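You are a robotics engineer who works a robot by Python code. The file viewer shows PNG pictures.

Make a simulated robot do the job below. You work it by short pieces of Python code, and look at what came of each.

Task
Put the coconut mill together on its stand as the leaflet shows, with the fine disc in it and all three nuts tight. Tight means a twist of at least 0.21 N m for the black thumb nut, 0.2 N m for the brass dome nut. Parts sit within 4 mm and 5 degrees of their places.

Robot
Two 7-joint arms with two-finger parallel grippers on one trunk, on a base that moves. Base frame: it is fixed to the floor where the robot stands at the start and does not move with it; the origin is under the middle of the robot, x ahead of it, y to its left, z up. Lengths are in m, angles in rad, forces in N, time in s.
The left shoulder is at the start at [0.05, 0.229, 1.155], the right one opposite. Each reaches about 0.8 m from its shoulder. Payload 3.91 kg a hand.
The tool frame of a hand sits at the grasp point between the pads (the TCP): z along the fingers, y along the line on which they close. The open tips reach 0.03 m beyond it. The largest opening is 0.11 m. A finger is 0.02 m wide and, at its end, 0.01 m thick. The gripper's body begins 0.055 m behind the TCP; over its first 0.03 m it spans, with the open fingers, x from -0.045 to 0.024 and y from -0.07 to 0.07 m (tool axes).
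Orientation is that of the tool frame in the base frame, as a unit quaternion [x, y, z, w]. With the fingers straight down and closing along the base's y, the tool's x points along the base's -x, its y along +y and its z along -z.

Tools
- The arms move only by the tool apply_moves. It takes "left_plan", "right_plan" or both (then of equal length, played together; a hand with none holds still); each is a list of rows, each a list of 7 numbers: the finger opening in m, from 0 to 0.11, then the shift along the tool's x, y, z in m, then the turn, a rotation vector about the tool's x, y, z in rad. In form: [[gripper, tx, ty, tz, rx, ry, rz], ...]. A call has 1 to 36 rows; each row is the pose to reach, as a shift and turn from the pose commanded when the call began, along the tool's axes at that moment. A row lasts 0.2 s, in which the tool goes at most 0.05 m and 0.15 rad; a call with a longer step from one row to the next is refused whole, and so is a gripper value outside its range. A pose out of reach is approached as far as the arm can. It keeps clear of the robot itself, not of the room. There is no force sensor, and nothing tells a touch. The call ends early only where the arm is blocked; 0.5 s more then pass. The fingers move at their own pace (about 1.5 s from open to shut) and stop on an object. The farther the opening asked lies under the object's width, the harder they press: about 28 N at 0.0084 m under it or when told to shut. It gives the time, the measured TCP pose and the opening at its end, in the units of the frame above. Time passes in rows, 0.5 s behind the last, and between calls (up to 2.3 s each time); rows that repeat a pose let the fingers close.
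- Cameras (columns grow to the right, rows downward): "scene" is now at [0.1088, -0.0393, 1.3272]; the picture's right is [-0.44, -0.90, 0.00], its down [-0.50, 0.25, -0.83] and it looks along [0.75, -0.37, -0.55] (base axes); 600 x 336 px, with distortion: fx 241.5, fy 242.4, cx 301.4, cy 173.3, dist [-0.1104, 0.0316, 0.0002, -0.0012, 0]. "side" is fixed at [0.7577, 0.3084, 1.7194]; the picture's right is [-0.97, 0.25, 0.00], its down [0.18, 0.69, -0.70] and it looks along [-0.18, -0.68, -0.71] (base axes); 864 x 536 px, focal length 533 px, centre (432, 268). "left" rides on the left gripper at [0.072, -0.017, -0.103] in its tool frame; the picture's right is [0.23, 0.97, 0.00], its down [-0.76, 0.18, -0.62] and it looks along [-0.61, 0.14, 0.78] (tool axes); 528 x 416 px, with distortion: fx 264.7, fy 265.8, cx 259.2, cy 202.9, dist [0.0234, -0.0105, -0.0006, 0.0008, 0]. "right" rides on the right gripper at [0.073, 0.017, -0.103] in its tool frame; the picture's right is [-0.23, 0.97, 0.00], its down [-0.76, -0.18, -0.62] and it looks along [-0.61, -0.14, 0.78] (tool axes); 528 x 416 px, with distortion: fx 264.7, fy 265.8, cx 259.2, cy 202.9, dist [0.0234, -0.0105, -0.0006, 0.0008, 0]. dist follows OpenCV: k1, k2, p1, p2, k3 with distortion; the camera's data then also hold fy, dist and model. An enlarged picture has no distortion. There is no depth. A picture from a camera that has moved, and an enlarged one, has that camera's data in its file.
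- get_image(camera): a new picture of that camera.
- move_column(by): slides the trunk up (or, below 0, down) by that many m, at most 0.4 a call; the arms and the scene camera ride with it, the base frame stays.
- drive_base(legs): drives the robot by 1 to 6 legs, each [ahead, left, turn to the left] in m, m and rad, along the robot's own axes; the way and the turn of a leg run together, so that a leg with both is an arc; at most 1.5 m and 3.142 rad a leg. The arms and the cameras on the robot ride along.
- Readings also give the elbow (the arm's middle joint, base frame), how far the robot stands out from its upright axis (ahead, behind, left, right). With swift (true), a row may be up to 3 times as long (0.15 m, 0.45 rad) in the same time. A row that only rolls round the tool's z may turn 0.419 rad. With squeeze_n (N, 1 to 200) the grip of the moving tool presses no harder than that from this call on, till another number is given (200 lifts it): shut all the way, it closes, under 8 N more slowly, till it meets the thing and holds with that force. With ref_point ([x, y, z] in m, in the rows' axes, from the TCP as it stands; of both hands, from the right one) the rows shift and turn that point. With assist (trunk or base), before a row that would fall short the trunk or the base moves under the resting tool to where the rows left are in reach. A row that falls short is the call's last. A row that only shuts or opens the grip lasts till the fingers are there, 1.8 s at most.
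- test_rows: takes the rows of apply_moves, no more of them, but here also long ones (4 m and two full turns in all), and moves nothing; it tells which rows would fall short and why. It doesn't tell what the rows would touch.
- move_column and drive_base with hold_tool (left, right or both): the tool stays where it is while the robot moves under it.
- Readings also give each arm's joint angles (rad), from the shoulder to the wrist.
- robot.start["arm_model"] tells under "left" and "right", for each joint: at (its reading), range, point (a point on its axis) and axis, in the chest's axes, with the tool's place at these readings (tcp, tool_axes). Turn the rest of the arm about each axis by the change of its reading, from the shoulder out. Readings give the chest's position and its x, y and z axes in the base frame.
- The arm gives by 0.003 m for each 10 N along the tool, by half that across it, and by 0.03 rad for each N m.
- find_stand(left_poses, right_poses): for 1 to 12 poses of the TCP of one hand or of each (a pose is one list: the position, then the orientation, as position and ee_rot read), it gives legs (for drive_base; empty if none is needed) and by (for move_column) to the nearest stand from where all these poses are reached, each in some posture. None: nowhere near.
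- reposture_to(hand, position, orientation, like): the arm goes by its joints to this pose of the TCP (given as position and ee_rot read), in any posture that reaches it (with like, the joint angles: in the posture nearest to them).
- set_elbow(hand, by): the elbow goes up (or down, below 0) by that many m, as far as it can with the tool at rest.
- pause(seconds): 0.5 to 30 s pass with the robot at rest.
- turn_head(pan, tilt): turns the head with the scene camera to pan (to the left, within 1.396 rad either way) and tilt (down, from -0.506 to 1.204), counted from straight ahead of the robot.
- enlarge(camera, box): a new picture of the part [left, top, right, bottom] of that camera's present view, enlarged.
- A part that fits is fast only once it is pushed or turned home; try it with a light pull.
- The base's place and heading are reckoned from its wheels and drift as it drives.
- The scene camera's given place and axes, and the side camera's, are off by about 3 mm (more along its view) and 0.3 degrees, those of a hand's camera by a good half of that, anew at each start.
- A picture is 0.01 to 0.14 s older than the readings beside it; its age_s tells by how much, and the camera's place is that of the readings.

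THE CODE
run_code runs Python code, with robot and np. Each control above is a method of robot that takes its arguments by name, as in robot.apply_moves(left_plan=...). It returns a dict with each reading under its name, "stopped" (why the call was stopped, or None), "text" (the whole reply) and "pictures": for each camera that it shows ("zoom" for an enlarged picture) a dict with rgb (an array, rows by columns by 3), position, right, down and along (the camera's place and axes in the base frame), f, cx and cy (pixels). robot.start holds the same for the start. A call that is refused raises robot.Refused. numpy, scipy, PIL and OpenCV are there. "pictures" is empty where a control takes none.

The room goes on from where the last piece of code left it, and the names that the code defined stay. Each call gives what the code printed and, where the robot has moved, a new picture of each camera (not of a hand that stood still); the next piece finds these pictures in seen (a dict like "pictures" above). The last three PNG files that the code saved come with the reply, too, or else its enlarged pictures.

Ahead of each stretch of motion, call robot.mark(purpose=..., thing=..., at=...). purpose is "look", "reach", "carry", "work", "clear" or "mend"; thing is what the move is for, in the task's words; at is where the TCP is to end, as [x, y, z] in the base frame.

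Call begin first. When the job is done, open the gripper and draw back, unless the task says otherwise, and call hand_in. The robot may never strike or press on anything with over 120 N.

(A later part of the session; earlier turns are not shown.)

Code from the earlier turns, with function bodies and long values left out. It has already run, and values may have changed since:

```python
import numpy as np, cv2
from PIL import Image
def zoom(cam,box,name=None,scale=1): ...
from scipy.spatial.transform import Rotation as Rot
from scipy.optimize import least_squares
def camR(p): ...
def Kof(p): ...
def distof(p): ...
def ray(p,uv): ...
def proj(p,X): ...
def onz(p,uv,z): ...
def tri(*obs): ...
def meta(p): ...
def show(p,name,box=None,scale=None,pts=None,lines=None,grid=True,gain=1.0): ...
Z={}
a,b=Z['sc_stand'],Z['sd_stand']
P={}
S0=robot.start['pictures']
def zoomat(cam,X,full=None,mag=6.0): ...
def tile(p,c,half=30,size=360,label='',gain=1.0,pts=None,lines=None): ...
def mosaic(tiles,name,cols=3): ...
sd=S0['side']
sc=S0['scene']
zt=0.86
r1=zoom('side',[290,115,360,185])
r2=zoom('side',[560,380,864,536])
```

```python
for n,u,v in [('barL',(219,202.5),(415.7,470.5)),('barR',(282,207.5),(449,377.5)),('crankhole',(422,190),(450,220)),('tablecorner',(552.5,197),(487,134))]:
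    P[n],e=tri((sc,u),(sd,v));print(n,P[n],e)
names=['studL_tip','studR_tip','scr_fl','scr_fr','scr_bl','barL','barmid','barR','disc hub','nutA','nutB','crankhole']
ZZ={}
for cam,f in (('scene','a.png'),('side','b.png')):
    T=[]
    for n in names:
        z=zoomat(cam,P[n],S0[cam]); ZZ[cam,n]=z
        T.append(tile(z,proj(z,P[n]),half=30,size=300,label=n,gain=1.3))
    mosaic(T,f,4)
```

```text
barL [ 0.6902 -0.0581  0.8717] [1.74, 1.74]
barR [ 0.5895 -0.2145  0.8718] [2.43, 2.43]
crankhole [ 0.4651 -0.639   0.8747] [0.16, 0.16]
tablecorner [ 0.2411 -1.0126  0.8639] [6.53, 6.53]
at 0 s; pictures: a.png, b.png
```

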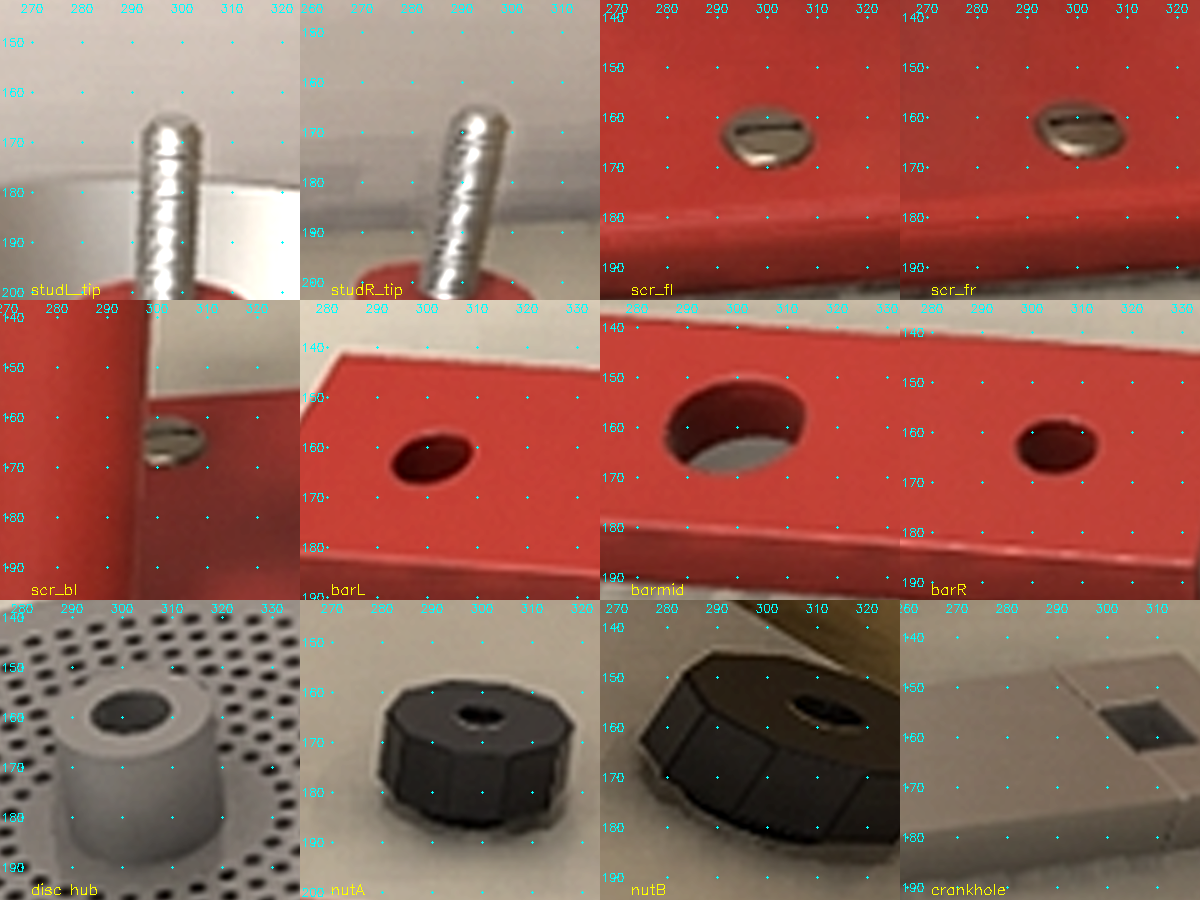

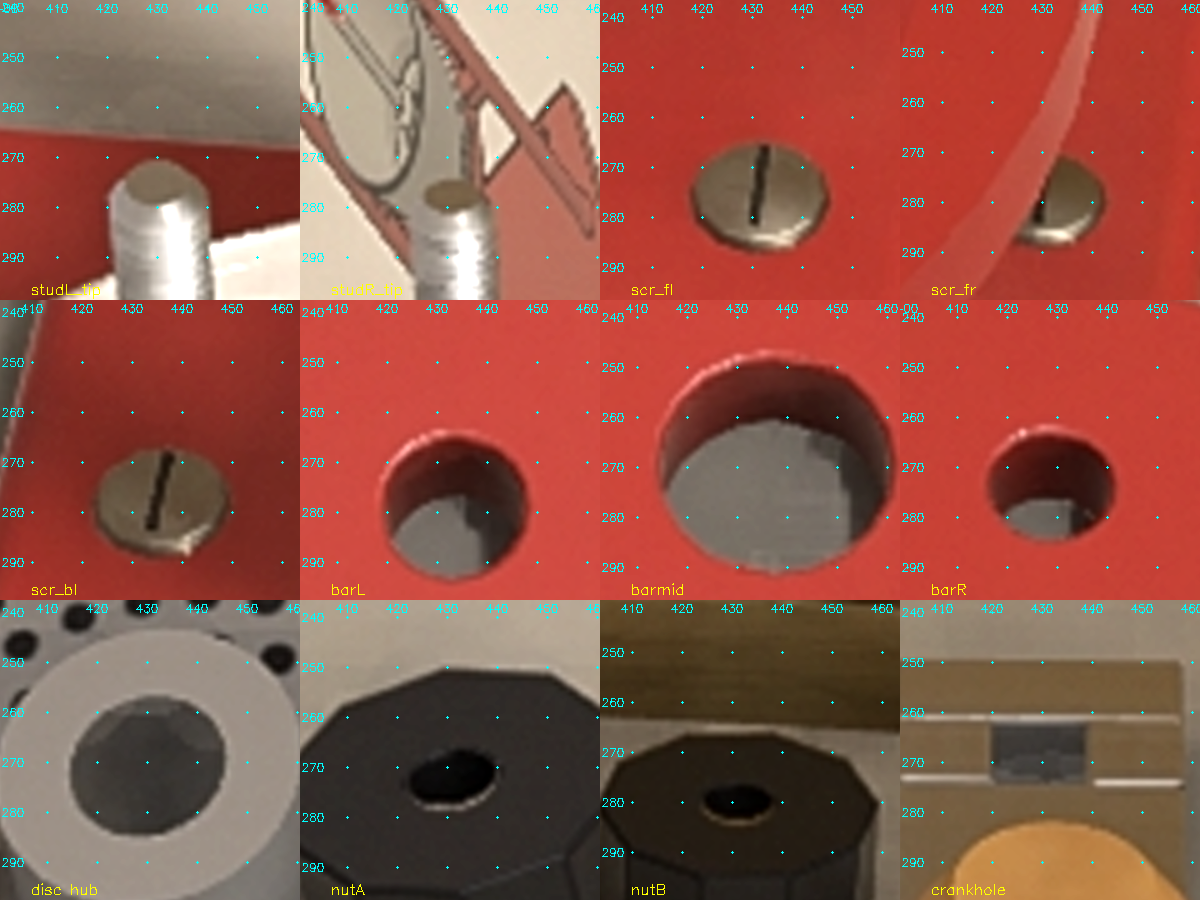

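```python
MOS={}
def mos(name,items,half=30,size=300,cols=4,gain=1.3):
    # items: (label,p,center_uv[,pts,lines])
    T=[];L=[]
    for it in items:
        lab,p,c=it[:3]; pts=it[3] if len(it)>3 else None; lines=it[4] if len(it)>4 else None
        T.append(tile(p,c,half,size,lab,gain,pts,lines)); L.append((lab,p,int(round(c[0]))-half,int(round(c[1]))-half,size/(2*half)))
    MOS[name]=(L,size,cols); mosaic(T,name,cols)
def mpt(name,X,Y):
    L,size,cols=MOS[name]; i=int(Y//size)*cols+int(X//size); lab,p,x0,y0,s=L[i]
    return lab,p,np.array([x0+((X%size)+.5)/s-.5,y0+((Y%size)+.5)/s-.5])
for cam,f in (('scene','m1.png'),('side','m2.png')):
    mos(f,[(n,ZZ[cam,n],proj(ZZ[cam,n],P[n])) for n in names])
OBS=[]  # (camkey, point name, pic meta, uv)
for X,Y in [(172,120),(479,110),(768,128),(1081,121),(168,432),(432,459),(735,427),(1057,446),(131,712),(481,715),(828,711),(1146,725)]:
    l,p,uv=mpt('m1.png',X,Y);OBS.append(('scene',l,meta(p),uv))
for X,Y in [(156,183),(452,195),(761,185),(1044,187),(160,492),(455,505),(776,463),(1051,485),(147,766),(453,779),(737,803),(1039,752)]:
    l,p,uv=mpt('m2.png',X,Y);OBS.append(('side',l,meta(p),uv))
for n in names:
    P[n],e=tri(*[(o[2],o[3]) for o in OBS if o[1]==n]);print(n,P[n],e)
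import os
os.remove('m1.png');os.remove('m2.png')
z=zoom('side',[560,160,864,536])
L=[proj(z,[[x,0,zz] for zz in np.linspace(.6,1.3,8)]) for x in (0.1,0.15,0.2)]+[proj(z,[[x,0,zz] for x in (0.1,0.2)]) for zz in (0.86,1.0,1.155)]
show(z,'a.png',lines=L,gain=1.3,grid=False)
items=[]
for cam,ns in (('right',['scr_fl','scr_fr','barR','dome','knobtop']),('left',['scr_fl','barL','barmid','barR'])):
    for n in ns:
        z=zoomat(cam,P[n],S0[cam]); items.append((cam+' '+n,z,proj(z,P[n])))
mos('b.png',items)
```

```text
studL_tip [ 0.6568 -0.3769  1.0699] [2.64, 2.64]
studR_tip [ 0.5916 -0.5524  1.0704] [3.82, 3.82]
scr_fl [ 0.5954 -0.3813  0.8775] [2.66, 2.66]
scr_fr [ 0.5467 -0.5126  0.8776] [3.53, 3.53]
scr_bl [ 0.7017 -0.4203  0.8784] [3.08, 3.08]
barL [ 0.6908 -0.0558  0.8712] [0.34, 0.34]
barmid [ 0.6406 -0.1349  0.871 ] [0.81, 0.81]
barR [ 0.5902 -0.2141  0.871 ] [1.37, 1.37]
disc hub [ 0.7827 -0.1862  0.8827] [1.28, 1.28]
nutA [ 0.858  -0.693   0.8829] [4.7, 4.7]
nutB [ 0.3272 -1.0014  0.8825] [6.93, 6.93]
crankhole [ 0.4637 -0.648   0.8727] [4.52, 4.52]
at 0 s; pictures: a.png, b.png
```

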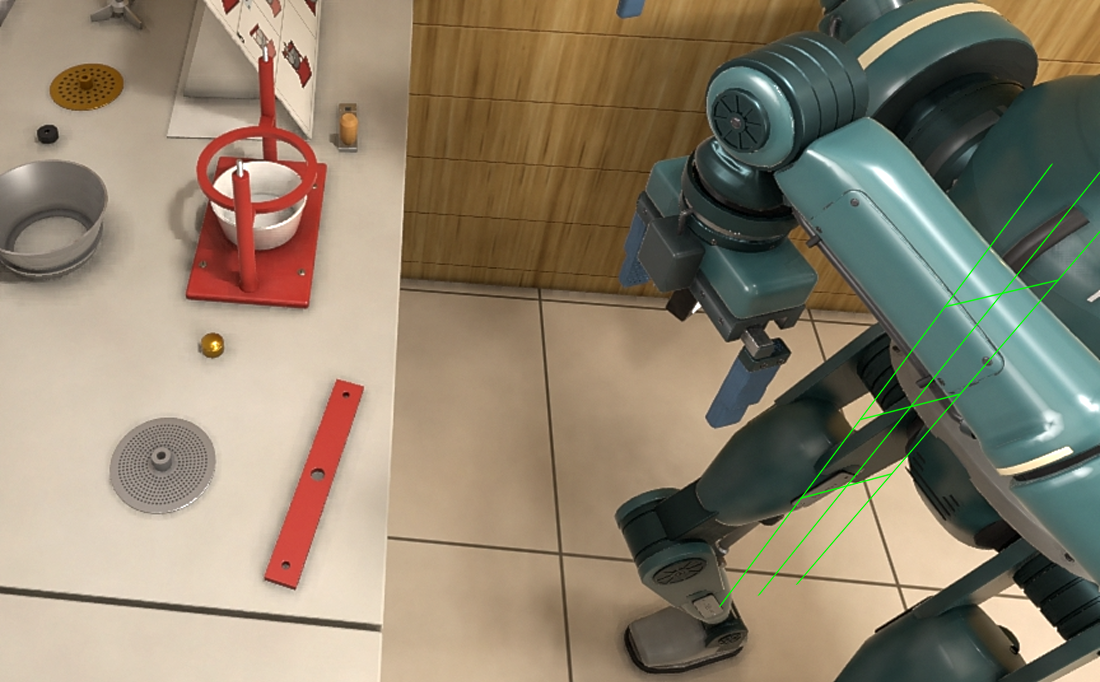

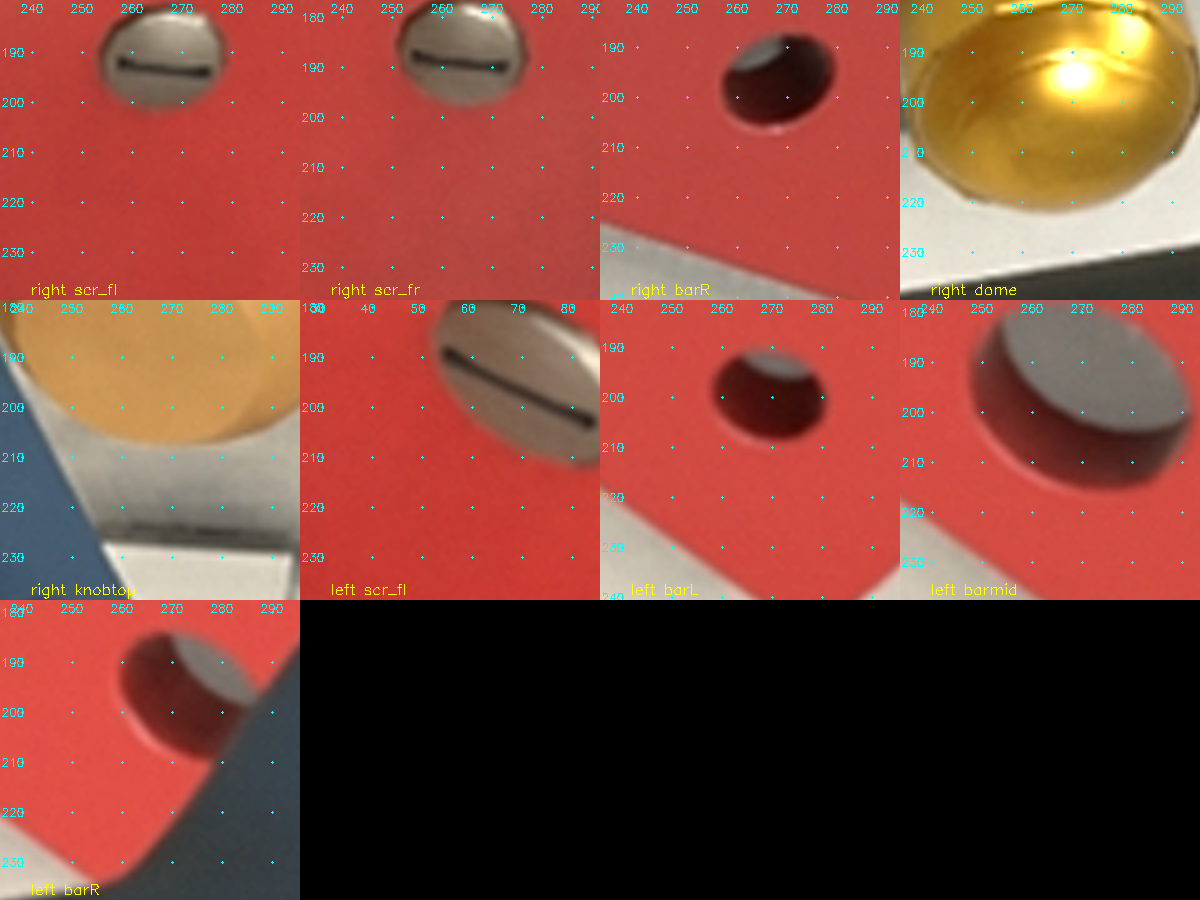

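```python
for X,Y in [(164,67),(461,62),(778,81),(519,388),(769,395),(1080,393),(192,696)]:
    l,p,uv=mpt('b.png',X,Y);c,n=l.split();OBS.append((c,n,meta(p),uv))
def corr(p,d):
    # d: 3 shift (camera axes, m) + 3 rotvec (camera axes)
    q=dict(p);R=camR(p);q['position']=np.array(p['position'])+R.T@d[:3]
    R2=Rot.from_rotvec(d[3:]).as_matrix().T@R
    q['right'],q['down'],q['along']=R2;return q
cams=['scene','side','right','left']
sig={'scene':(.003,.3),'side':(.003,.3),'right':(.0018,.18),'left':(.0018,.18)}
def ba0():
    ns=sorted({o[1] for o in OBS})
    def res(x):
        D=x[:24].reshape(4,6);X=x[24:].reshape(-1,3);r=[]
        for c,n,p,uv in OBS: r+=list((proj(corr(p,D[cams.index(c)]),X[ns.index(n)])-uv)/(0.7 if c in('scene','side') else 1.5))
        for i,c in enumerate(cams):
            r+=list(D[i,:3]/(sig[c][0]*np.array([1,1,1.5])))+list(D[i,3:]/np.radians(sig[c][1]))
        g=lambda n:X[ns.index(n)]
        for a_,b_ in [('studL_tip','studR_tip'),('scr_fl','scr_fr'),('scr_fl','scr_bl'),('barL','barR'),('barL','barmid'),('nutA','nutB')]: r.append((g(a_)[2]-g(b_)[2])/.0001)
        r.append((np.linalg.norm(g('studL_tip')-g('studR_tip'))-np.linalg.norm(g('barL')-g('barR')))/.0001)
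        return np.array(r)
    x0=np.r_[np.zeros(24),np.concatenate([P[n] for n in ns])]
    s=least_squares(res,x0,x_scale=1e-3)
    return s,ns
s,ns=ba0();D0=dict(zip(cams,s.x[:24].reshape(4,6)))
for c in cams: print(c,D0[c][:3]*1000,np.degrees(D0[c][3:]))
for n,X in zip(ns,s.x[24:].reshape(-1,3)): P[n]=X;print(n,X)
print(np.round(s.fun[:2*len(OBS)],1), np.linalg.norm(P['studL_tip']-P['studR_tip']))
z=corr(zoom('side',[560,160,864,536]),D0['side']);k=864/1100
foot=onz(z,np.array([685,645])*k,0.03);print('foot',foot)
def ony(p,uv,y):
    d=ray(p,uv);o=p['position'];return o+d*(y-o[1])/d[1]
for n,uv in [('knee',(618,515)),('thigh front',(735,435)),('thigh top',(780,400)),('hip',(865,360))]:
    print(n,ony(z,np.array(uv)*k,foot[1]))
for n,uv in [('pelvis',(915,470)),('pelvis2',(940,520)),('rim',(915,410)),('rim2',(945,460))]:
    print(n,ony(z,np.array(uv)*k,0))
```

```text
scene [1.1531 1.7922 3.6951] [-0.2916 -0.0995  0.4164]
side [ 1.7319  1.1484 -1.7214] [0.1212 0.0969 0.0607]
right [-0.1429  0.7529  1.3472] [-0.0857 -0.0234 -0.065 ]
left [ 0.2364  0.3487 -2.1265] [-0.0379 -0.0363  0.09  ]
barL [ 0.6878 -0.0556  0.8698]
barR [ 0.5866 -0.2131  0.8698]
barmid [ 0.6372 -0.1344  0.8698]
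crankhole [ 0.4599 -0.6457  0.87  ]
disc hub [ 0.7796 -0.1864  0.8799]
nutA [ 0.8552 -0.695   0.8769]
nutB [ 0.323  -1.0017  0.8769]
scr_bl [ 0.698  -0.4198  0.8753]
scr_fl [ 0.5915 -0.3802  0.8753]
scr_fr [ 0.5428 -0.511   0.8753]
studL_tip [ 0.6533 -0.3777  1.0662]
studR_tip [ 0.588  -0.5532  1.0662]
[-0.3  0.1  0.4 -0.2  0.1  0.4  0.1 -0.2 -0.6  0.2  0.3 -0.1  0.1 -0.3 -0.   0.1  0.  -0.  -0.1  0.  -0.1  0.2  0.1 -0.1  0.  -0.2 -0.1  0.4 -0.3
  0.1  0.1  0.   0.  -0.5  0.1  0.   0.2 -0.  -0.1  0.3  0.   0.   0.  -0.1 -0.  -0.2  0.   0.1  0.1  0.1  0.2  0.2 -0.2 -0.2  0.  -0.3  0.2  0.2
  0.1  0.3 -0.2  0. ] 0.1872104483982859
foot [ 0.002  -0.1132  0.03  ]
knee [ 0.2753 -0.1132  0.6405]
thigh front [ 0.1662 -0.1132  0.7739]
thigh top [ 0.1318 -0.1132  0.8304]
hip [ 0.0469 -0.1132  0.8731]
pelvis [0.0614 0.     0.8477]
pelvis2 [-0.0597  0.      0.6775]
rim [0.1328 0.     0.986 ]
rim2 [0.0292 0.     0.8527]
at 0 s; pictures: 053_zoom.png
```

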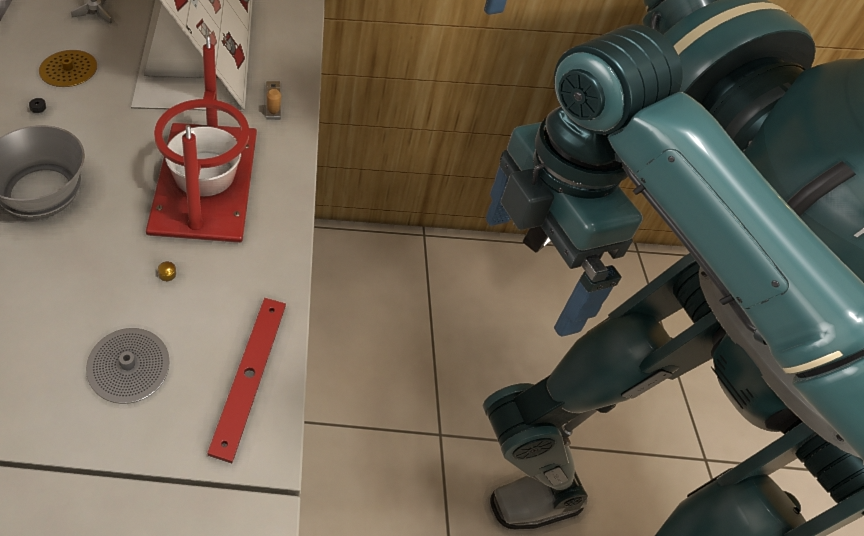

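```python
DC=dict(D0)
def cz(cam,X,mag=6.0,full=None):
    return corr(zoomat(cam,X,full,mag),DC[cam])
def circ(c,r,n=90,a0=0,a1=360,R=None):
    t=np.radians(np.linspace(a0,a1,n));q=np.c_[r*np.cos(t),r*np.sin(t),0*t]
    if R is not None:q=q@R.T
    return q+np.array(c)
H1=cz('scene',[.865,-.505,.9],6,sc);H2=cz('side',[.865,-.505,.9],6,sd)
R1=cz('scene',[.62,-.465,.97],6,sc);R2=cz('side',[.62,-.465,.97],6,sd)
show(H1,'a.png',box=[130,30,470,310],gain=1.3);show(H2,'b.png',box=[150,30,720,510],gain=1.3)
```

```text
at 0 s; pictures: a.png, b.png
```

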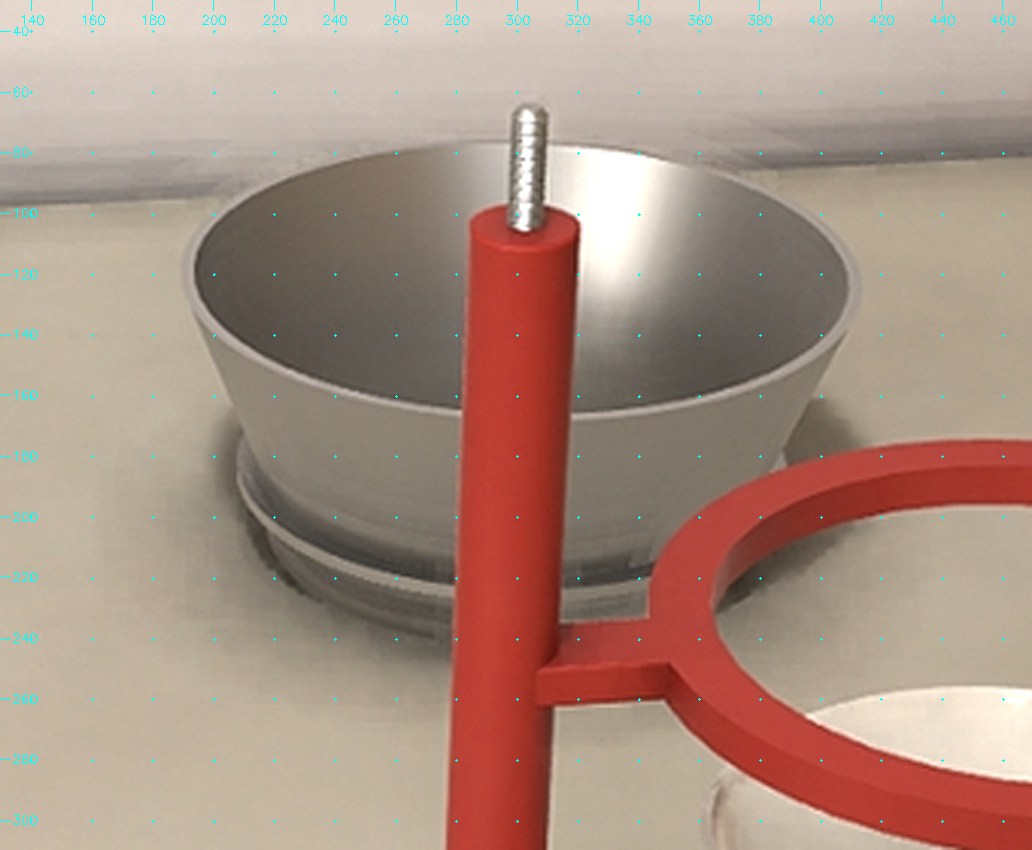

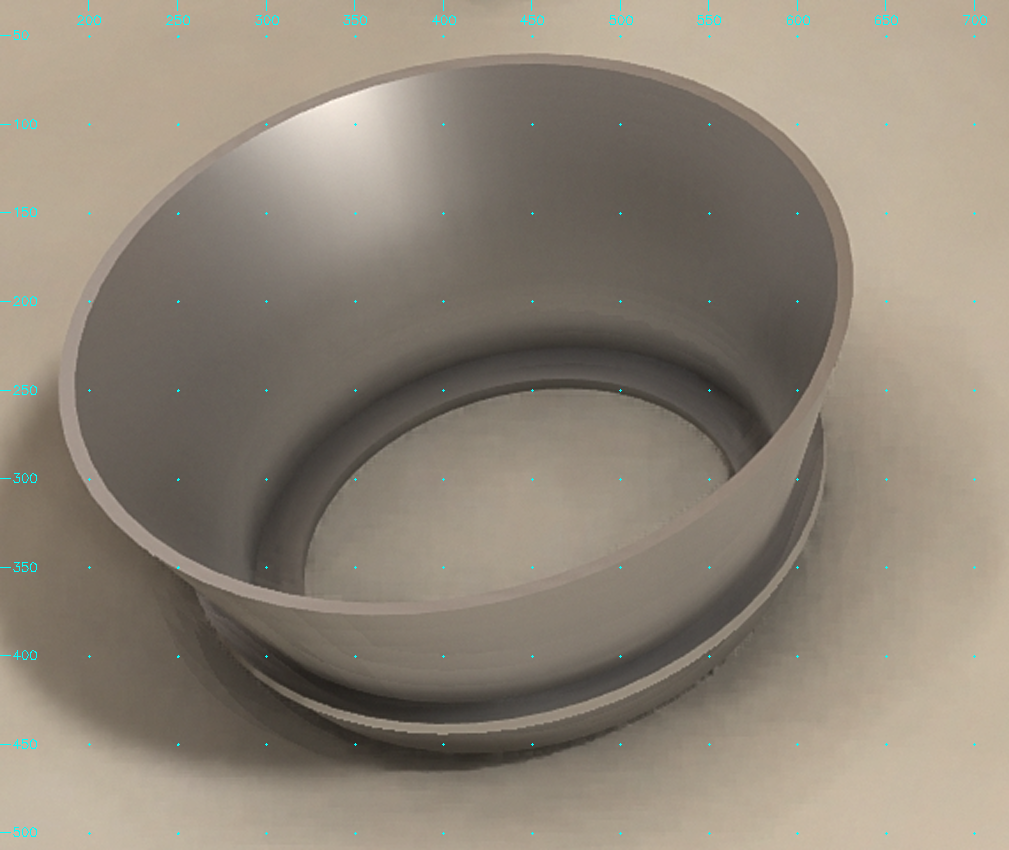

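```python
SH={}
_show=show
def show(p,name,box=None,scale=None,**kw):
    im=p['rgb']
    if box is None: box=[0,0,im.shape[1],im.shape[0]]
    box=[int(round(b)) for b in box]
    box=[max(0,box[0]),max(0,box[1]),min(im.shape[1],box[2]),min(im.shape[0],box[3])]
    if scale is None: scale=min(1100/(box[2]-box[0]),850/(box[3]-box[1]))
    SH[name]=(p,box,scale);_show(p,name,box,scale,**kw)
def spt(name,XY):
    p,box,s=SH[name];return p,(np.array(XY,float)+.5)/s-.5+np.array(box[:2])
def fitcirc(obs,c0,r0,fix={}):
    def unpack(x):
        x=x.copy()
        for k,v in fix.items(): x['xyzr'.index(k)]=v
        return x
    def res(x0):
        x=unpack(x0);r=[]
        for p,uv in obs:
            C=proj(p,circ(x[:3],x[3],721))
            for q in np.array(uv).reshape(-1,2):
                i=np.argmin(np.linalg.norm(C[:-1]-q,axis=1));t=C[i+1]-C[i];t/=np.linalg.norm(t)
                r.append(t[0]*(q-C[i])[1]-t[1]*(q-C[i])[0])
        return np.r_[r,(x0-x)*10]
    s=least_squares(res,np.r_[c0,r0],x_scale=1e-3,diff_step=1e-5)
    return unpack(s.x),np.round(s.fun[:-4],1)
show(H1,'a.png',box=[130,30,470,310],gain=1.3);show(H2,'b.png',box=[150,30,720,510],gain=1.3)
rimo=fitcirc([spt('a.png',[(181,270),(861,285),(400,411),(620,417),(270,369),(790,368)]),spt('b.png',[(59,375),(540,53),(853,275),(380,614),(130,538),(230,142)])],[.865,-.505,.93],.07)
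rimi=fitcirc([spt('a.png',[(194,270),(848,285),(400,404),(620,410),(400,155)]),spt('b.png',[(76,375),(540,64),(838,275),(380,602),(135,523),(240,149)])],[.865,-.505,.93],.07)
print('rim outer',rimo,'\nrim inner',rimi)
cx,cy=rimo[0][:2]
print('flange top',fitcirc([spt('a.png',[(238,470),(300,545),(420,582),(600,588),(786,462)]),spt('b.png',[(440,724),(300,695),(650,666),(770,572),(824,460)])],[cx,cy,.88],.06,{'x':cx,'y':cy}))
print('flange bot',fitcirc([spt('a.png',[(300,553),(420,590),(600,596)]),spt('b.png',[(440,734),(300,704),(650,676),(770,584)])],[cx,cy,.88],.06,{'x':cx,'y':cy}))
print('skirt bot',fitcirc([spt('a.png',[(280,556),(350,608),(440,631)]),spt('b.png',[(480,751),(380,742),(620,715),(720,650)])],[cx,cy,.862],.055,{'x':cx,'y':cy}))
print('ledge in top',fitcirc([spt('b.png',[(304,580),(370,450),(560,379),(700,425),(733,465)])],[cx,cy,.865],.045,{'x':cx,'y':cy}))
print('ledge in bot',fitcirc([spt('b.png',[(306,580),(375,457),(560,389),(695,432),(728,470)])],[cx,cy,.865],.045,{'x':cx,'y':cy}))
print('ledge out',fitcirc([spt('b.png',[(254,575),(330,432),(560,346),(720,390),(765,440)])],[cx,cy,.865],.045,{'x':cx,'y':cy}))
show(R1,'a.png',gain=1.3);show(R2,'b.png',box=[150,30,720,510],gain=1.3)
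```

```text
rim outer (array([ 0.8649, -0.5077,  0.9277,  0.0756]), array([-0.4, -0. ,  1. ,  0.3,  0.1, -1.1,  0.3,  0.8,  0.1, -0.7,  0.5, -1. ])) 
rim inner (array([ 0.8649, -0.5081,  0.9271,  0.0726]), array([ 0.2, -0.2,  0.2, -0.7, -1. , -0. ,  0.7,  0.2, -1. ,  1. , -0.9]))
flange top (array([ 0.8649, -0.5077,  0.8812,  0.0624]), array([ 0.3,  2.3,  1.3,  1.6,  0.5,  1. ,  0.9, -3.4, -2.5,  1.2]))
flange bot (array([ 0.8649, -0.5077,  0.8782,  0.062 ]), array([ 1.4,  0.2,  0.5,  1.9,  2.3, -3.3, -2. ]))
skirt bot (array([ 0.8649, -0.5077,  0.8653,  0.0558]), array([-0.1,  0.7,  0.1,  1.5,  2.7, -1.5, -3.1]))
ledge in top (array([ 0.8649, -0.5077,  0.8647,  0.0436]), array([-0.9, -0.8,  0.9, -0.1,  1.1]))
ledge in bot (array([ 0.8649, -0.5077,  0.8624,  0.043 ]), array([ 0.8, -0.3,  0.7, -0.9, -0.2]))
ledge out (array([ 0.8649, -0.5077,  0.8663,  0.0522]), array([ 1.5,  0.6, -0.1, -0.9, -1.1]))
at 0 s; pictures: a.png, b.png
```

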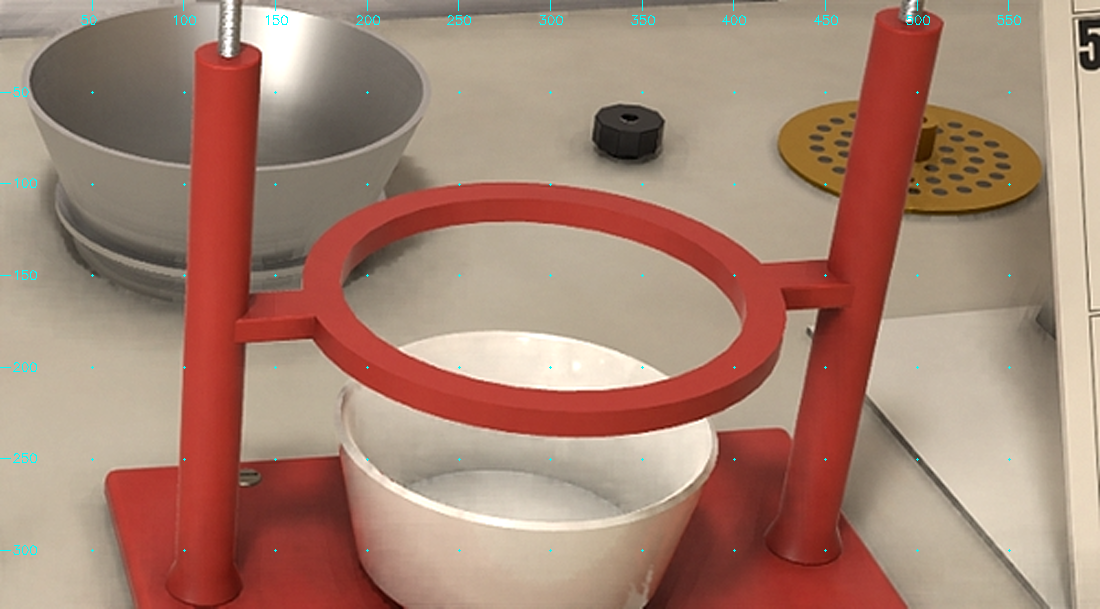

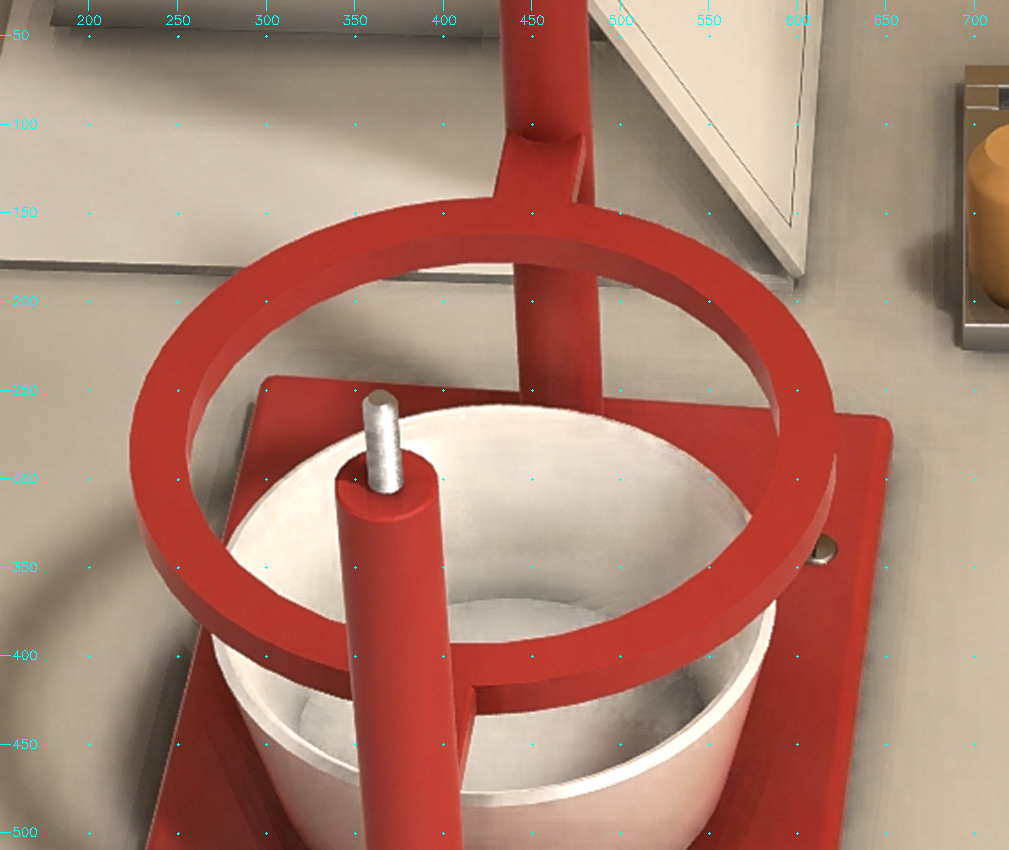

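```python
C=(P['studL_tip']+P['studR_tip'])/2;print('mid',C)
ro=fitcirc([spt('a.png',[(520,182),(400,200),(312,255),(680,207),(755,255),(560,411),(400,379),(700,396)]),spt('b.png',[(129,452),(200,303),(400,205),(700,238),(812,345),(835,450),(600,664),(250,632)])],[C[0],C[1],.97],.065)
ri=fitcirc([spt('a.png',[(560,391),(450,374),(680,377),(343,290),(520,199),(745,300)]),spt('b.png',[(480,643),(300,609),(680,590),(186,455),(779,440),(480,233),(215,530)])],[C[0],C[1],.97],.055)
print(ro,'\n',ri)
print('ring bottom',fitcirc([spt('a.png',[(520,222),(420,238),(680,259)]),spt('b.png',[(480,263),(350,284),(680,299),(230,381)])],[C[0],C[1],.96],.055,{'x':C[0],'y':C[1],'r':ri[0][3]}))
L_=P['studL_tip']
print('post top',fitcirc([spt('a.png',[(228,69),(195,55),(262,58),(210,44)]),spt('b.png',[(387,521),(336,485),(438,485),(415,455)])],[L_[0],L_[1],1.047],.0095))
D1=cz('scene',P['disc hub'],6,sc);D2=cz('side',P['disc hub'],6,sd)
show(D1,'a.png',box=[180,100,420,260],gain=1.3);show(D2,'b.png',box=[240,110,630,470],gain=1.3)
RO=cz('side',[.73,-.95,.93],6,sd);show(RO,'c.png',box=[300,80,570,450],gain=1.5)
```

```text
mid [ 0.6206 -0.4654  1.0662]
(array([ 0.6204, -0.4664,  0.9692,  0.0677]), array([ 0.5, -1.9, -0.5,  3.1,  0.3, -0.6,  1.2, -0.7, -0. , -1.1, -0.6,  1.1, -1. ,  0.5, -0.6,  1.4])) 
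 (array([ 0.6204, -0.4655,  0.9691,  0.0569]), array([-0.7,  0.2,  0. , -0.9,  0.3, -0.1, -0.6,  1.7,  1.4,  0.4, -0.7,  0.5, -1.4]))
ring bottom (array([ 0.6206, -0.4654,  0.9617,  0.0569]), array([-0.5, -3.4,  0.4, -0.5,  2.2,  4.4, -4.1]))
post top (array([ 0.6531, -0.3776,  1.0456,  0.0087]), array([-0.3,  0.1,  0.5,  0.3,  0.1, -0.2, -0. , -0.3]))
at 0 s; pictures: a.png, b.png, c.png
```

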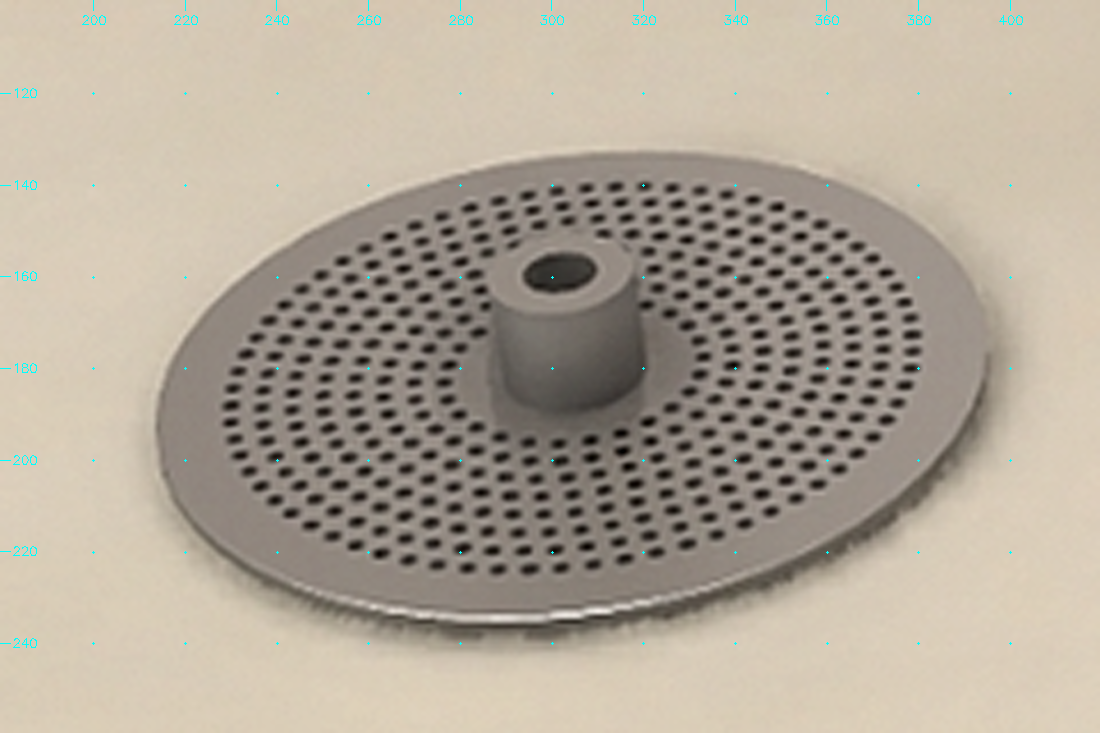

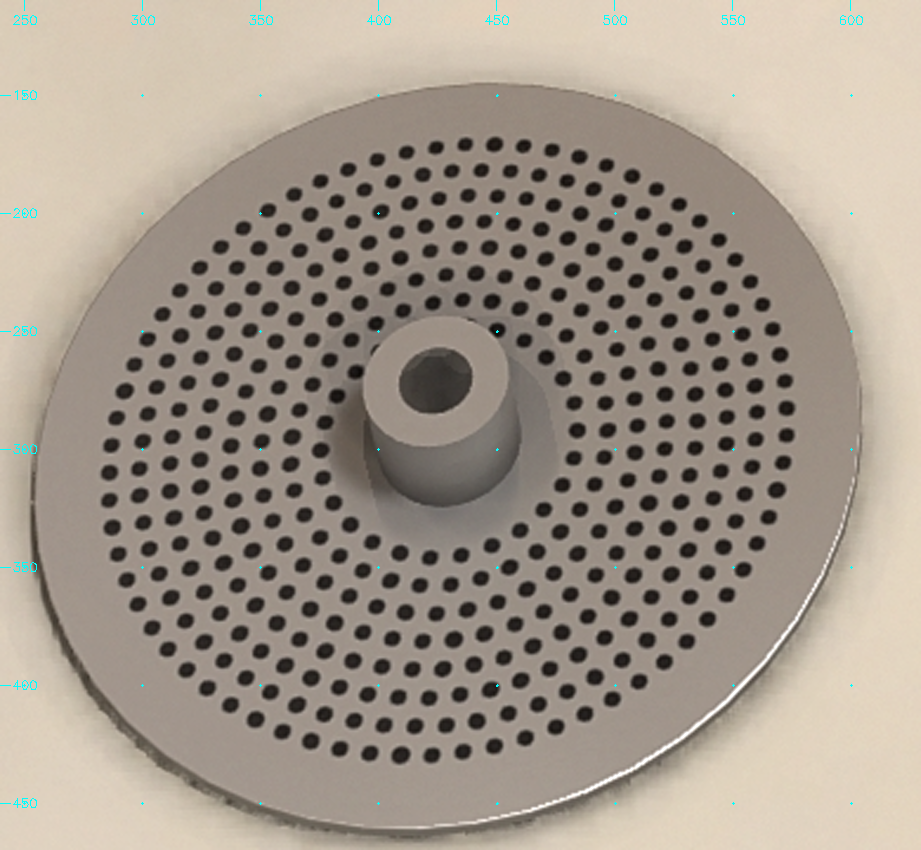

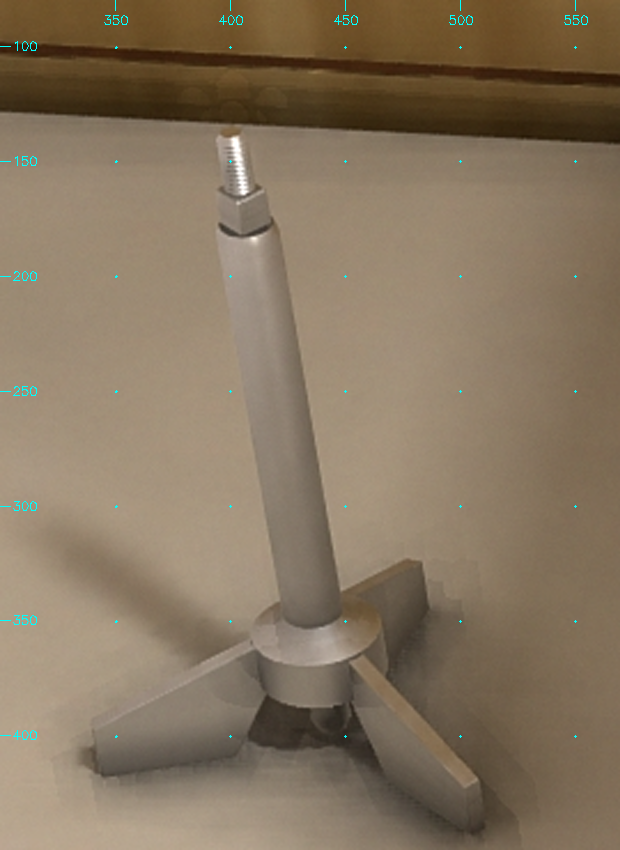

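```python
dh=P['disc hub']
print('disc',fitcirc([spt('a.png',[(156,420),(620,150),(989,340),(500,617),(300,232)]),spt('b.png',[(36,500),(490,83),(861,400),(410,827),(150,222),(740,688)])],[dh[0],dh[1],.864],.05))
print('hub',fitcirc([spt('a.png',[(487,280),(636,265),(560,314)]),spt('b.png',[(363,388),(509,375),(445,316),(430,446)])],dh,.01))
print('hole',fitcirc([spt('a.png',[(523,275),(597,269),(560,253),(557,292)]),spt('b.png',[(399,383),(473,377),(438,347),(433,413)])],dh,.005))
ZT=0.862
p,uv=spt('c.png',[(103,775),(476,832),(428,610)]);tips=onz(p,uv,ZT);print(tips,tips.mean(0),[np.linalg.norm(t-tips.mean(0)) for t in tips],[np.degrees(np.arctan2(*(t-tips.mean(0))[[1,0]])) for t in tips])
def zline(p,uv,xy):
    d=ray(p,uv);o=p['position'];t=np.dot(np.array(xy)-o[:2],d[:2])/np.dot(d[:2],d[:2]);X=o+t*d;return X,np.linalg.norm(X[:2]-xy)
rc=tips.mean(0)[:2]
for n,q in [('tip',(230,132)),('sq top',(241,192)),('shoulder',(246,225)),('cone top',(312,614)),('hub top',(316,632)),('hub bot',(322,676)),('pin',(330,725))]:
    print(n,zline(*spt('c.png',q),rc))
p,uv=spt('c.png',[(246,400),(307,400)]);print('shaft d',np.linalg.norm(np.diff(onz(p,uv,.945),axis=0)))
N1=cz('scene',P['dome'],6,sc);N2=cz('side',P['dome'],6,sd)
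K1=cz('scene',P['crankhole'],6,sc);K2=cz('side',P['crankhole'],6,sd)
A1=cz('scene',P['nutA'],6,sc);A2=cz('side',P['nutA'],6,sd)
B1=cz('scene',P['nutB'],6,sc);B2=cz('side',P['nutB'],6,sd)
mos('a.png',[('dome',N1,proj(N1,P['dome']-[0,0,.003])),('dome',N2,proj(N2,P['dome']-[0,0,.003])),('A',A1,proj(A1,P['nutA']-[0,0,.007])),('A',A2,proj(A2,P['nutA']-[0,0,.007])),('B',B1,proj(B1,P['nutB']-[0,0,.007])),('B',B2,proj(B2,P['nutB']-[0,0,.007]))],half=55,size=400,cols=3,gain=1.6)
show(K1,'b.png',box=[140,70,360,210],gain=1.5);show(K2,'c.png',box=[350,220,520,440],gain=1.5)
```

```text
disc (array([ 0.7795, -0.1864,  0.8653,  0.0513]), array([-0.2, -0.3,  0.2,  0.1,  0.6, -0.8, -0.8, -0. ,  0. ,  1.3,  0.2]))
hub (array([ 0.7795, -0.1865,  0.8797,  0.009 ]), array([ 0.2,  0.3, -0.1, -0. ,  0. , -0.2, -0.1]))
hole (array([ 0.7795, -0.1864,  0.88  ,  0.0045]), array([ 0. , -0. , -0.2, -0.1,  0.1,  0. ,  0. , -0. ]))
[[ 0.7758 -0.9477  0.862 ]
 [ 0.706  -0.9095  0.862 ]
 [ 0.7054 -0.9892  0.862 ]] [ 0.729  -0.9488  0.862 ] [np.float64(0.04673296447714917), np.float64(0.045573714359881924), np.float64(0.04679332819085414)] [np.float64(1.2940151412063277), np.float64(120.389839440799), np.float64(-120.38179527939624)]
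tip (array([ 0.7295, -0.9488,  0.9989]), np.float64(0.0004908523879273871))
sq top (array([ 0.7294, -0.9488,  0.9862]), np.float64(0.0003552191953147591))
shoulder (array([ 0.7295, -0.9488,  0.9791]), np.float64(0.0004740912447886045))
cone top (array([ 0.7296, -0.9488,  0.8916]), np.float64(0.0005788326678725083))
hub top (array([ 0.7294, -0.9488,  0.8873]), np.float64(0.00040064962903703025))
hub bot (array([ 0.7297, -0.9488,  0.8769]), np.float64(0.0006975068777775685))
pin (array([ 0.7298, -0.9488,  0.8652]), np.float64(0.0007735655116900509))
shaft d 0.011767042556123295
at 0 s; pictures: a.png, b.png, c.png
```

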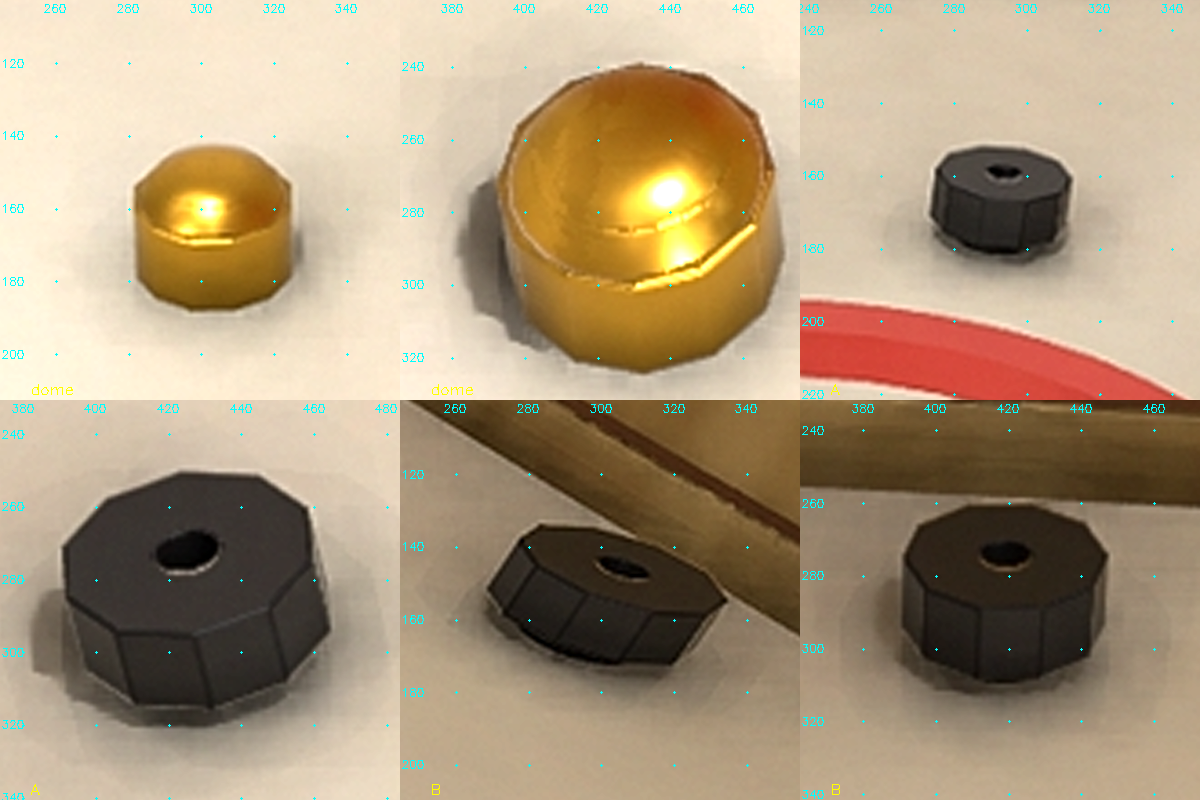

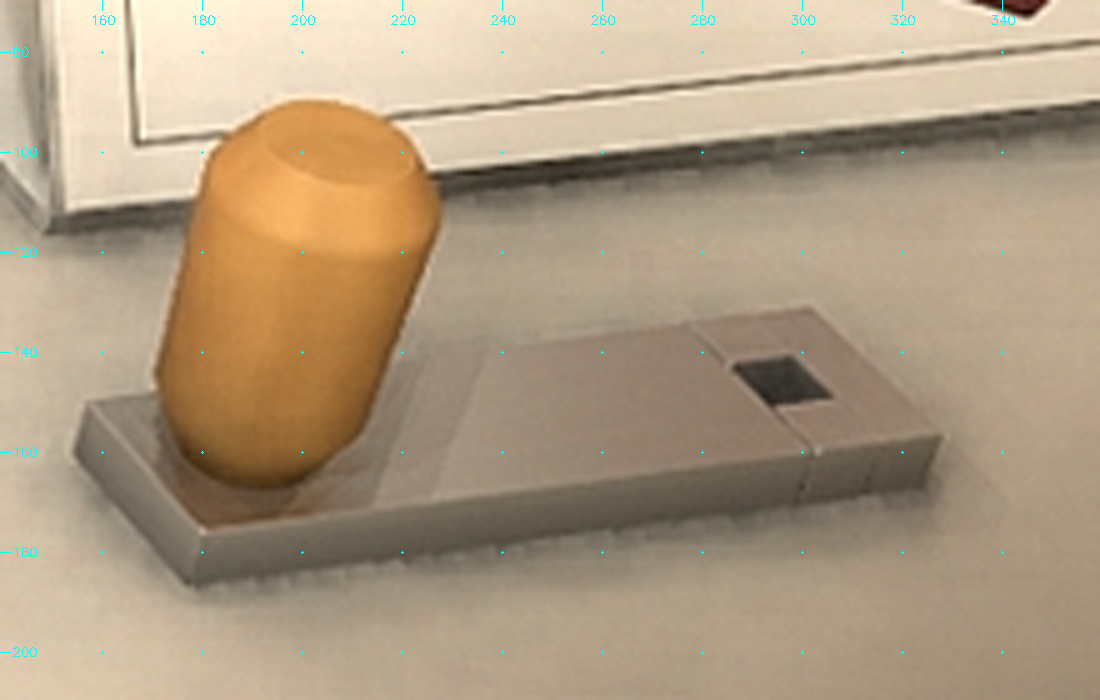

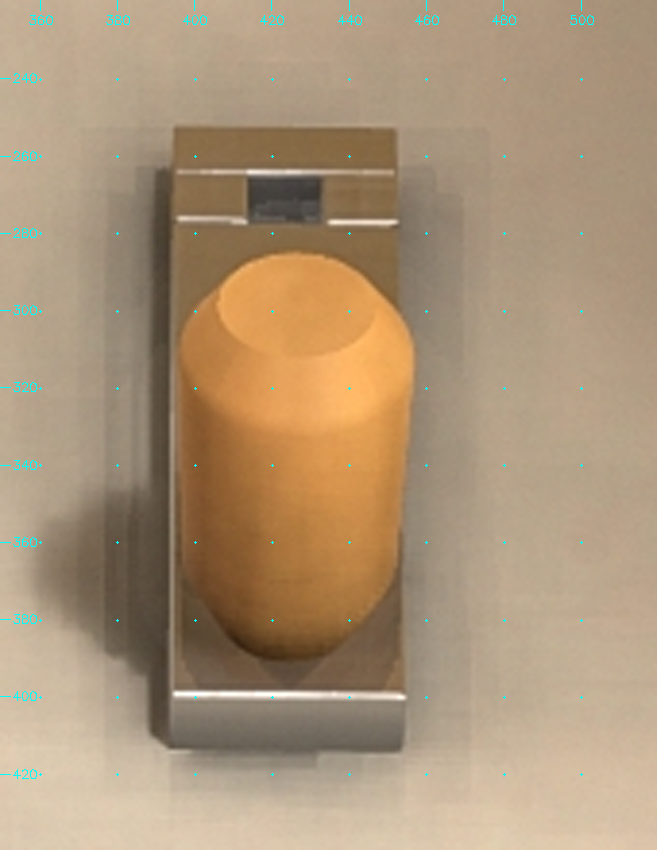

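```python
ck=[]
for n,u,v in [('near-left corner',(204,530),(405,692)),('back-left',(88,403),(173,692)),('back-right',(808,308),(175,127)),('near-right',(941,436),(396,128)),('knobtop',(342,141),(297,303)),('h1',(733,364),(248,223)),('h2',(792,356),(248,174)),('h3',(835,398),(323,174)),('h4',(773,407),(324,223)),('bottom nl',(193,585),(402,751))]:
    X,e=tri(spt('b.png',u),spt('c.png',v));ck.append(X);print(n,X,e)
ck=np.array(ck);P['knobtop']=ck[4]
d=(ck[0]+ck[1]-ck[2]-ck[3])/2;print('len',np.linalg.norm(d),'heading hole->knob',np.degrees(np.arctan2(d[1],d[0])),'width',np.linalg.norm(ck[0]-ck[1]),np.linalg.norm(ck[2]-ck[3]),'hole',ck[5:9].mean(0),[np.linalg.norm(ck[5+i]-ck[5+(i+1)%4]) for i in range(4)])
print('knob d',np.linalg.norm(np.diff(onz(*spt('c.png',[(180,357),(415,357)]),.906),axis=0)))
def poly(name,pts,z,c=None):
    V=np.array([onz(*mpt(name,*q)[1:],z) for q in pts]);
    if c is None:
        s=least_squares(lambda x:np.linalg.norm(V[:,:2]-x[:2],axis=1)-x[2],np.r_[V.mean(0)[:2],.012]);c=s.x[:2]
    d=V[:,:2]-c[:2];return c,np.linalg.norm(d,axis=1),np.degrees(np.arctan2(d[:,1],d[:,0]))
print('A',poly('a.png',[(63,548),(105,500),(183,472),(263,475),(308,508),(313,560),(272,608),(197,635),(118,632),(69,600)],P['nutA'][2]))
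print('B',poly('a.png',[(903,557),(923,524),(975,505),(1038,505),(1088,523),(1108,556),(1090,589),(1040,608),(977,608),(924,590)],P['nutB'][2]))
print('A bottom',poly('a.png',[(135,705),(212,708),(287,680),(330,630)],ZT,P['nutA']))
print('dome bottom',poly('a.png',[(580,358),(645,373),(708,357),(762,312),(527,315)],ZT))
print('dome bottom sc',poly('a.png',[(137,276),(152,297),(188,310),(235,310),(275,296),(293,273)],ZT))
for zz in (.875,.876,.877): print('dome top',zz,poly('a.png',[(642,63),(708,76),(757,113),(776,172),(755,226),(700,270),(633,291),(498,183),(518,126),(575,78)],zz))
print('bar',P['barL'],P['barR'],np.degrees(np.arctan2(*(P['barL']-P['barR'])[[1,0]])),'stand',np.degrees(np.arctan2(*(P['studL_tip']-P['studR_tip'])[[1,0]])))
BB=cz('side',P['barmid'],4,sd);show(BB,'a.png',box=[300,0,570,536])
```

```text
near-left corner [ 0.4695 -0.5682  0.8703] [0.1, 0.1]
back-left [ 0.4921 -0.5747  0.8697] [0.15, 0.15]
back-right [ 0.4679 -0.66    0.8699] [0.09, 0.09]
near-right [ 0.4452 -0.6538  0.8698] [0.22, 0.22]
knobtop [ 0.4777 -0.5831  0.9118] [0.12, 0.12]
h1 [ 0.4645 -0.6436  0.8697] [0.22, 0.22]
h2 [ 0.4625 -0.6508  0.8699] [0.02, 0.02]
h3 [ 0.4549 -0.6484  0.8701] [0.04, 0.04]
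h4 [ 0.4569 -0.641   0.87  ] [0.05, 0.05]
bottom nl [ 0.4694 -0.5688  0.8621] [0.27, 0.27]
len 0.08882482013326908 heading hole->knob 74.16012428080415 width 0.02352466945352955 0.02354762843068661 hole [ 0.4597 -0.646   0.8699] [np.float64(0.007407864002145918), np.float64(0.007955122179029722), np.float64(0.0076944061250360865), np.float64(0.00804515330690886)]
knob d 0.023497786024938287
A (array([ 0.8551, -0.6947]), array([0.0139, 0.0139, 0.0137, 0.014 , 0.0137, 0.0138, 0.014 , 0.0138, 0.0138, 0.0138]), array([ -18.0172,  -53.386 ,  -91.1097, -128.472 , -162.2868,  160.4572,  125.4781,   89.905 ,   53.3986,   18.9878]))
B (array([ 0.323 , -1.0012]), array([0.0139, 0.0136, 0.0134, 0.0138, 0.0142, 0.0138, 0.0137, 0.0135, 0.0136, 0.0141]), array([ -13.8808,  -51.2844,  -88.6843, -125.2255, -158.4887,  165.5197,  128.5274,   92.7267,   56.5165,   21.9538]))
A bottom (array([ 0.8552, -0.695 ,  0.8769]), array([0.0109, 0.009 , 0.0098, 0.0126]), array([  35.0419,   84.5142,  139.1811, -176.8118]))
dome bottom (array([ 0.7074, -0.3094]), array([0.0117, 0.012 , 0.012 , 0.0119, 0.012 ]), array([ 47.8666,  77.8435, 105.6981, 138.0425,  13.9671]))
dome bottom sc (array([ 0.7073, -0.3097]), array([0.0122, 0.0125, 0.0122, 0.0122, 0.0124, 0.0123]), array([  75.7418,  104.4274,  135.3596,  169.5384, -157.1466, -125.9469]))
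dome top 0.875 (array([ 0.7075, -0.3096]), array([0.0124, 0.0123, 0.0124, 0.0125, 0.0123, 0.0121, 0.0126, 0.0123, 0.0123, 0.0124]), array([-102.7818, -132.0357, -161.2747,  166.8644,  138.5431,  107.2505,   78.2026,  -10.7447,  -40.7668,  -74.0921]))
dome top 0.876 (array([ 0.7075, -0.3088]), array([0.0123, 0.0123, 0.0124, 0.0125, 0.0123, 0.0121, 0.0125, 0.0123, 0.0123, 0.0124]), array([-102.7818, -132.0357, -161.2747,  166.8644,  138.5431,  107.2505,   78.2026,  -10.7447,  -40.7668,  -74.0921]))
dome top 0.877 (array([ 0.7076, -0.3081]), array([0.0123, 0.0122, 0.0123, 0.0124, 0.0123, 0.0121, 0.0125, 0.0123, 0.0122, 0.0124]), array([-102.7818, -132.0357, -161.2747,  166.8644,  138.5431,  107.2505,   78.2026,  -10.7447,  -40.7668,  -74.0921]))
bar [ 0.6878 -0.0556  0.8698] [ 0.5866 -0.2131  0.8698] 57.26154377914082 stand 69.61229716833705
at 0 s; pictures: a.png
```

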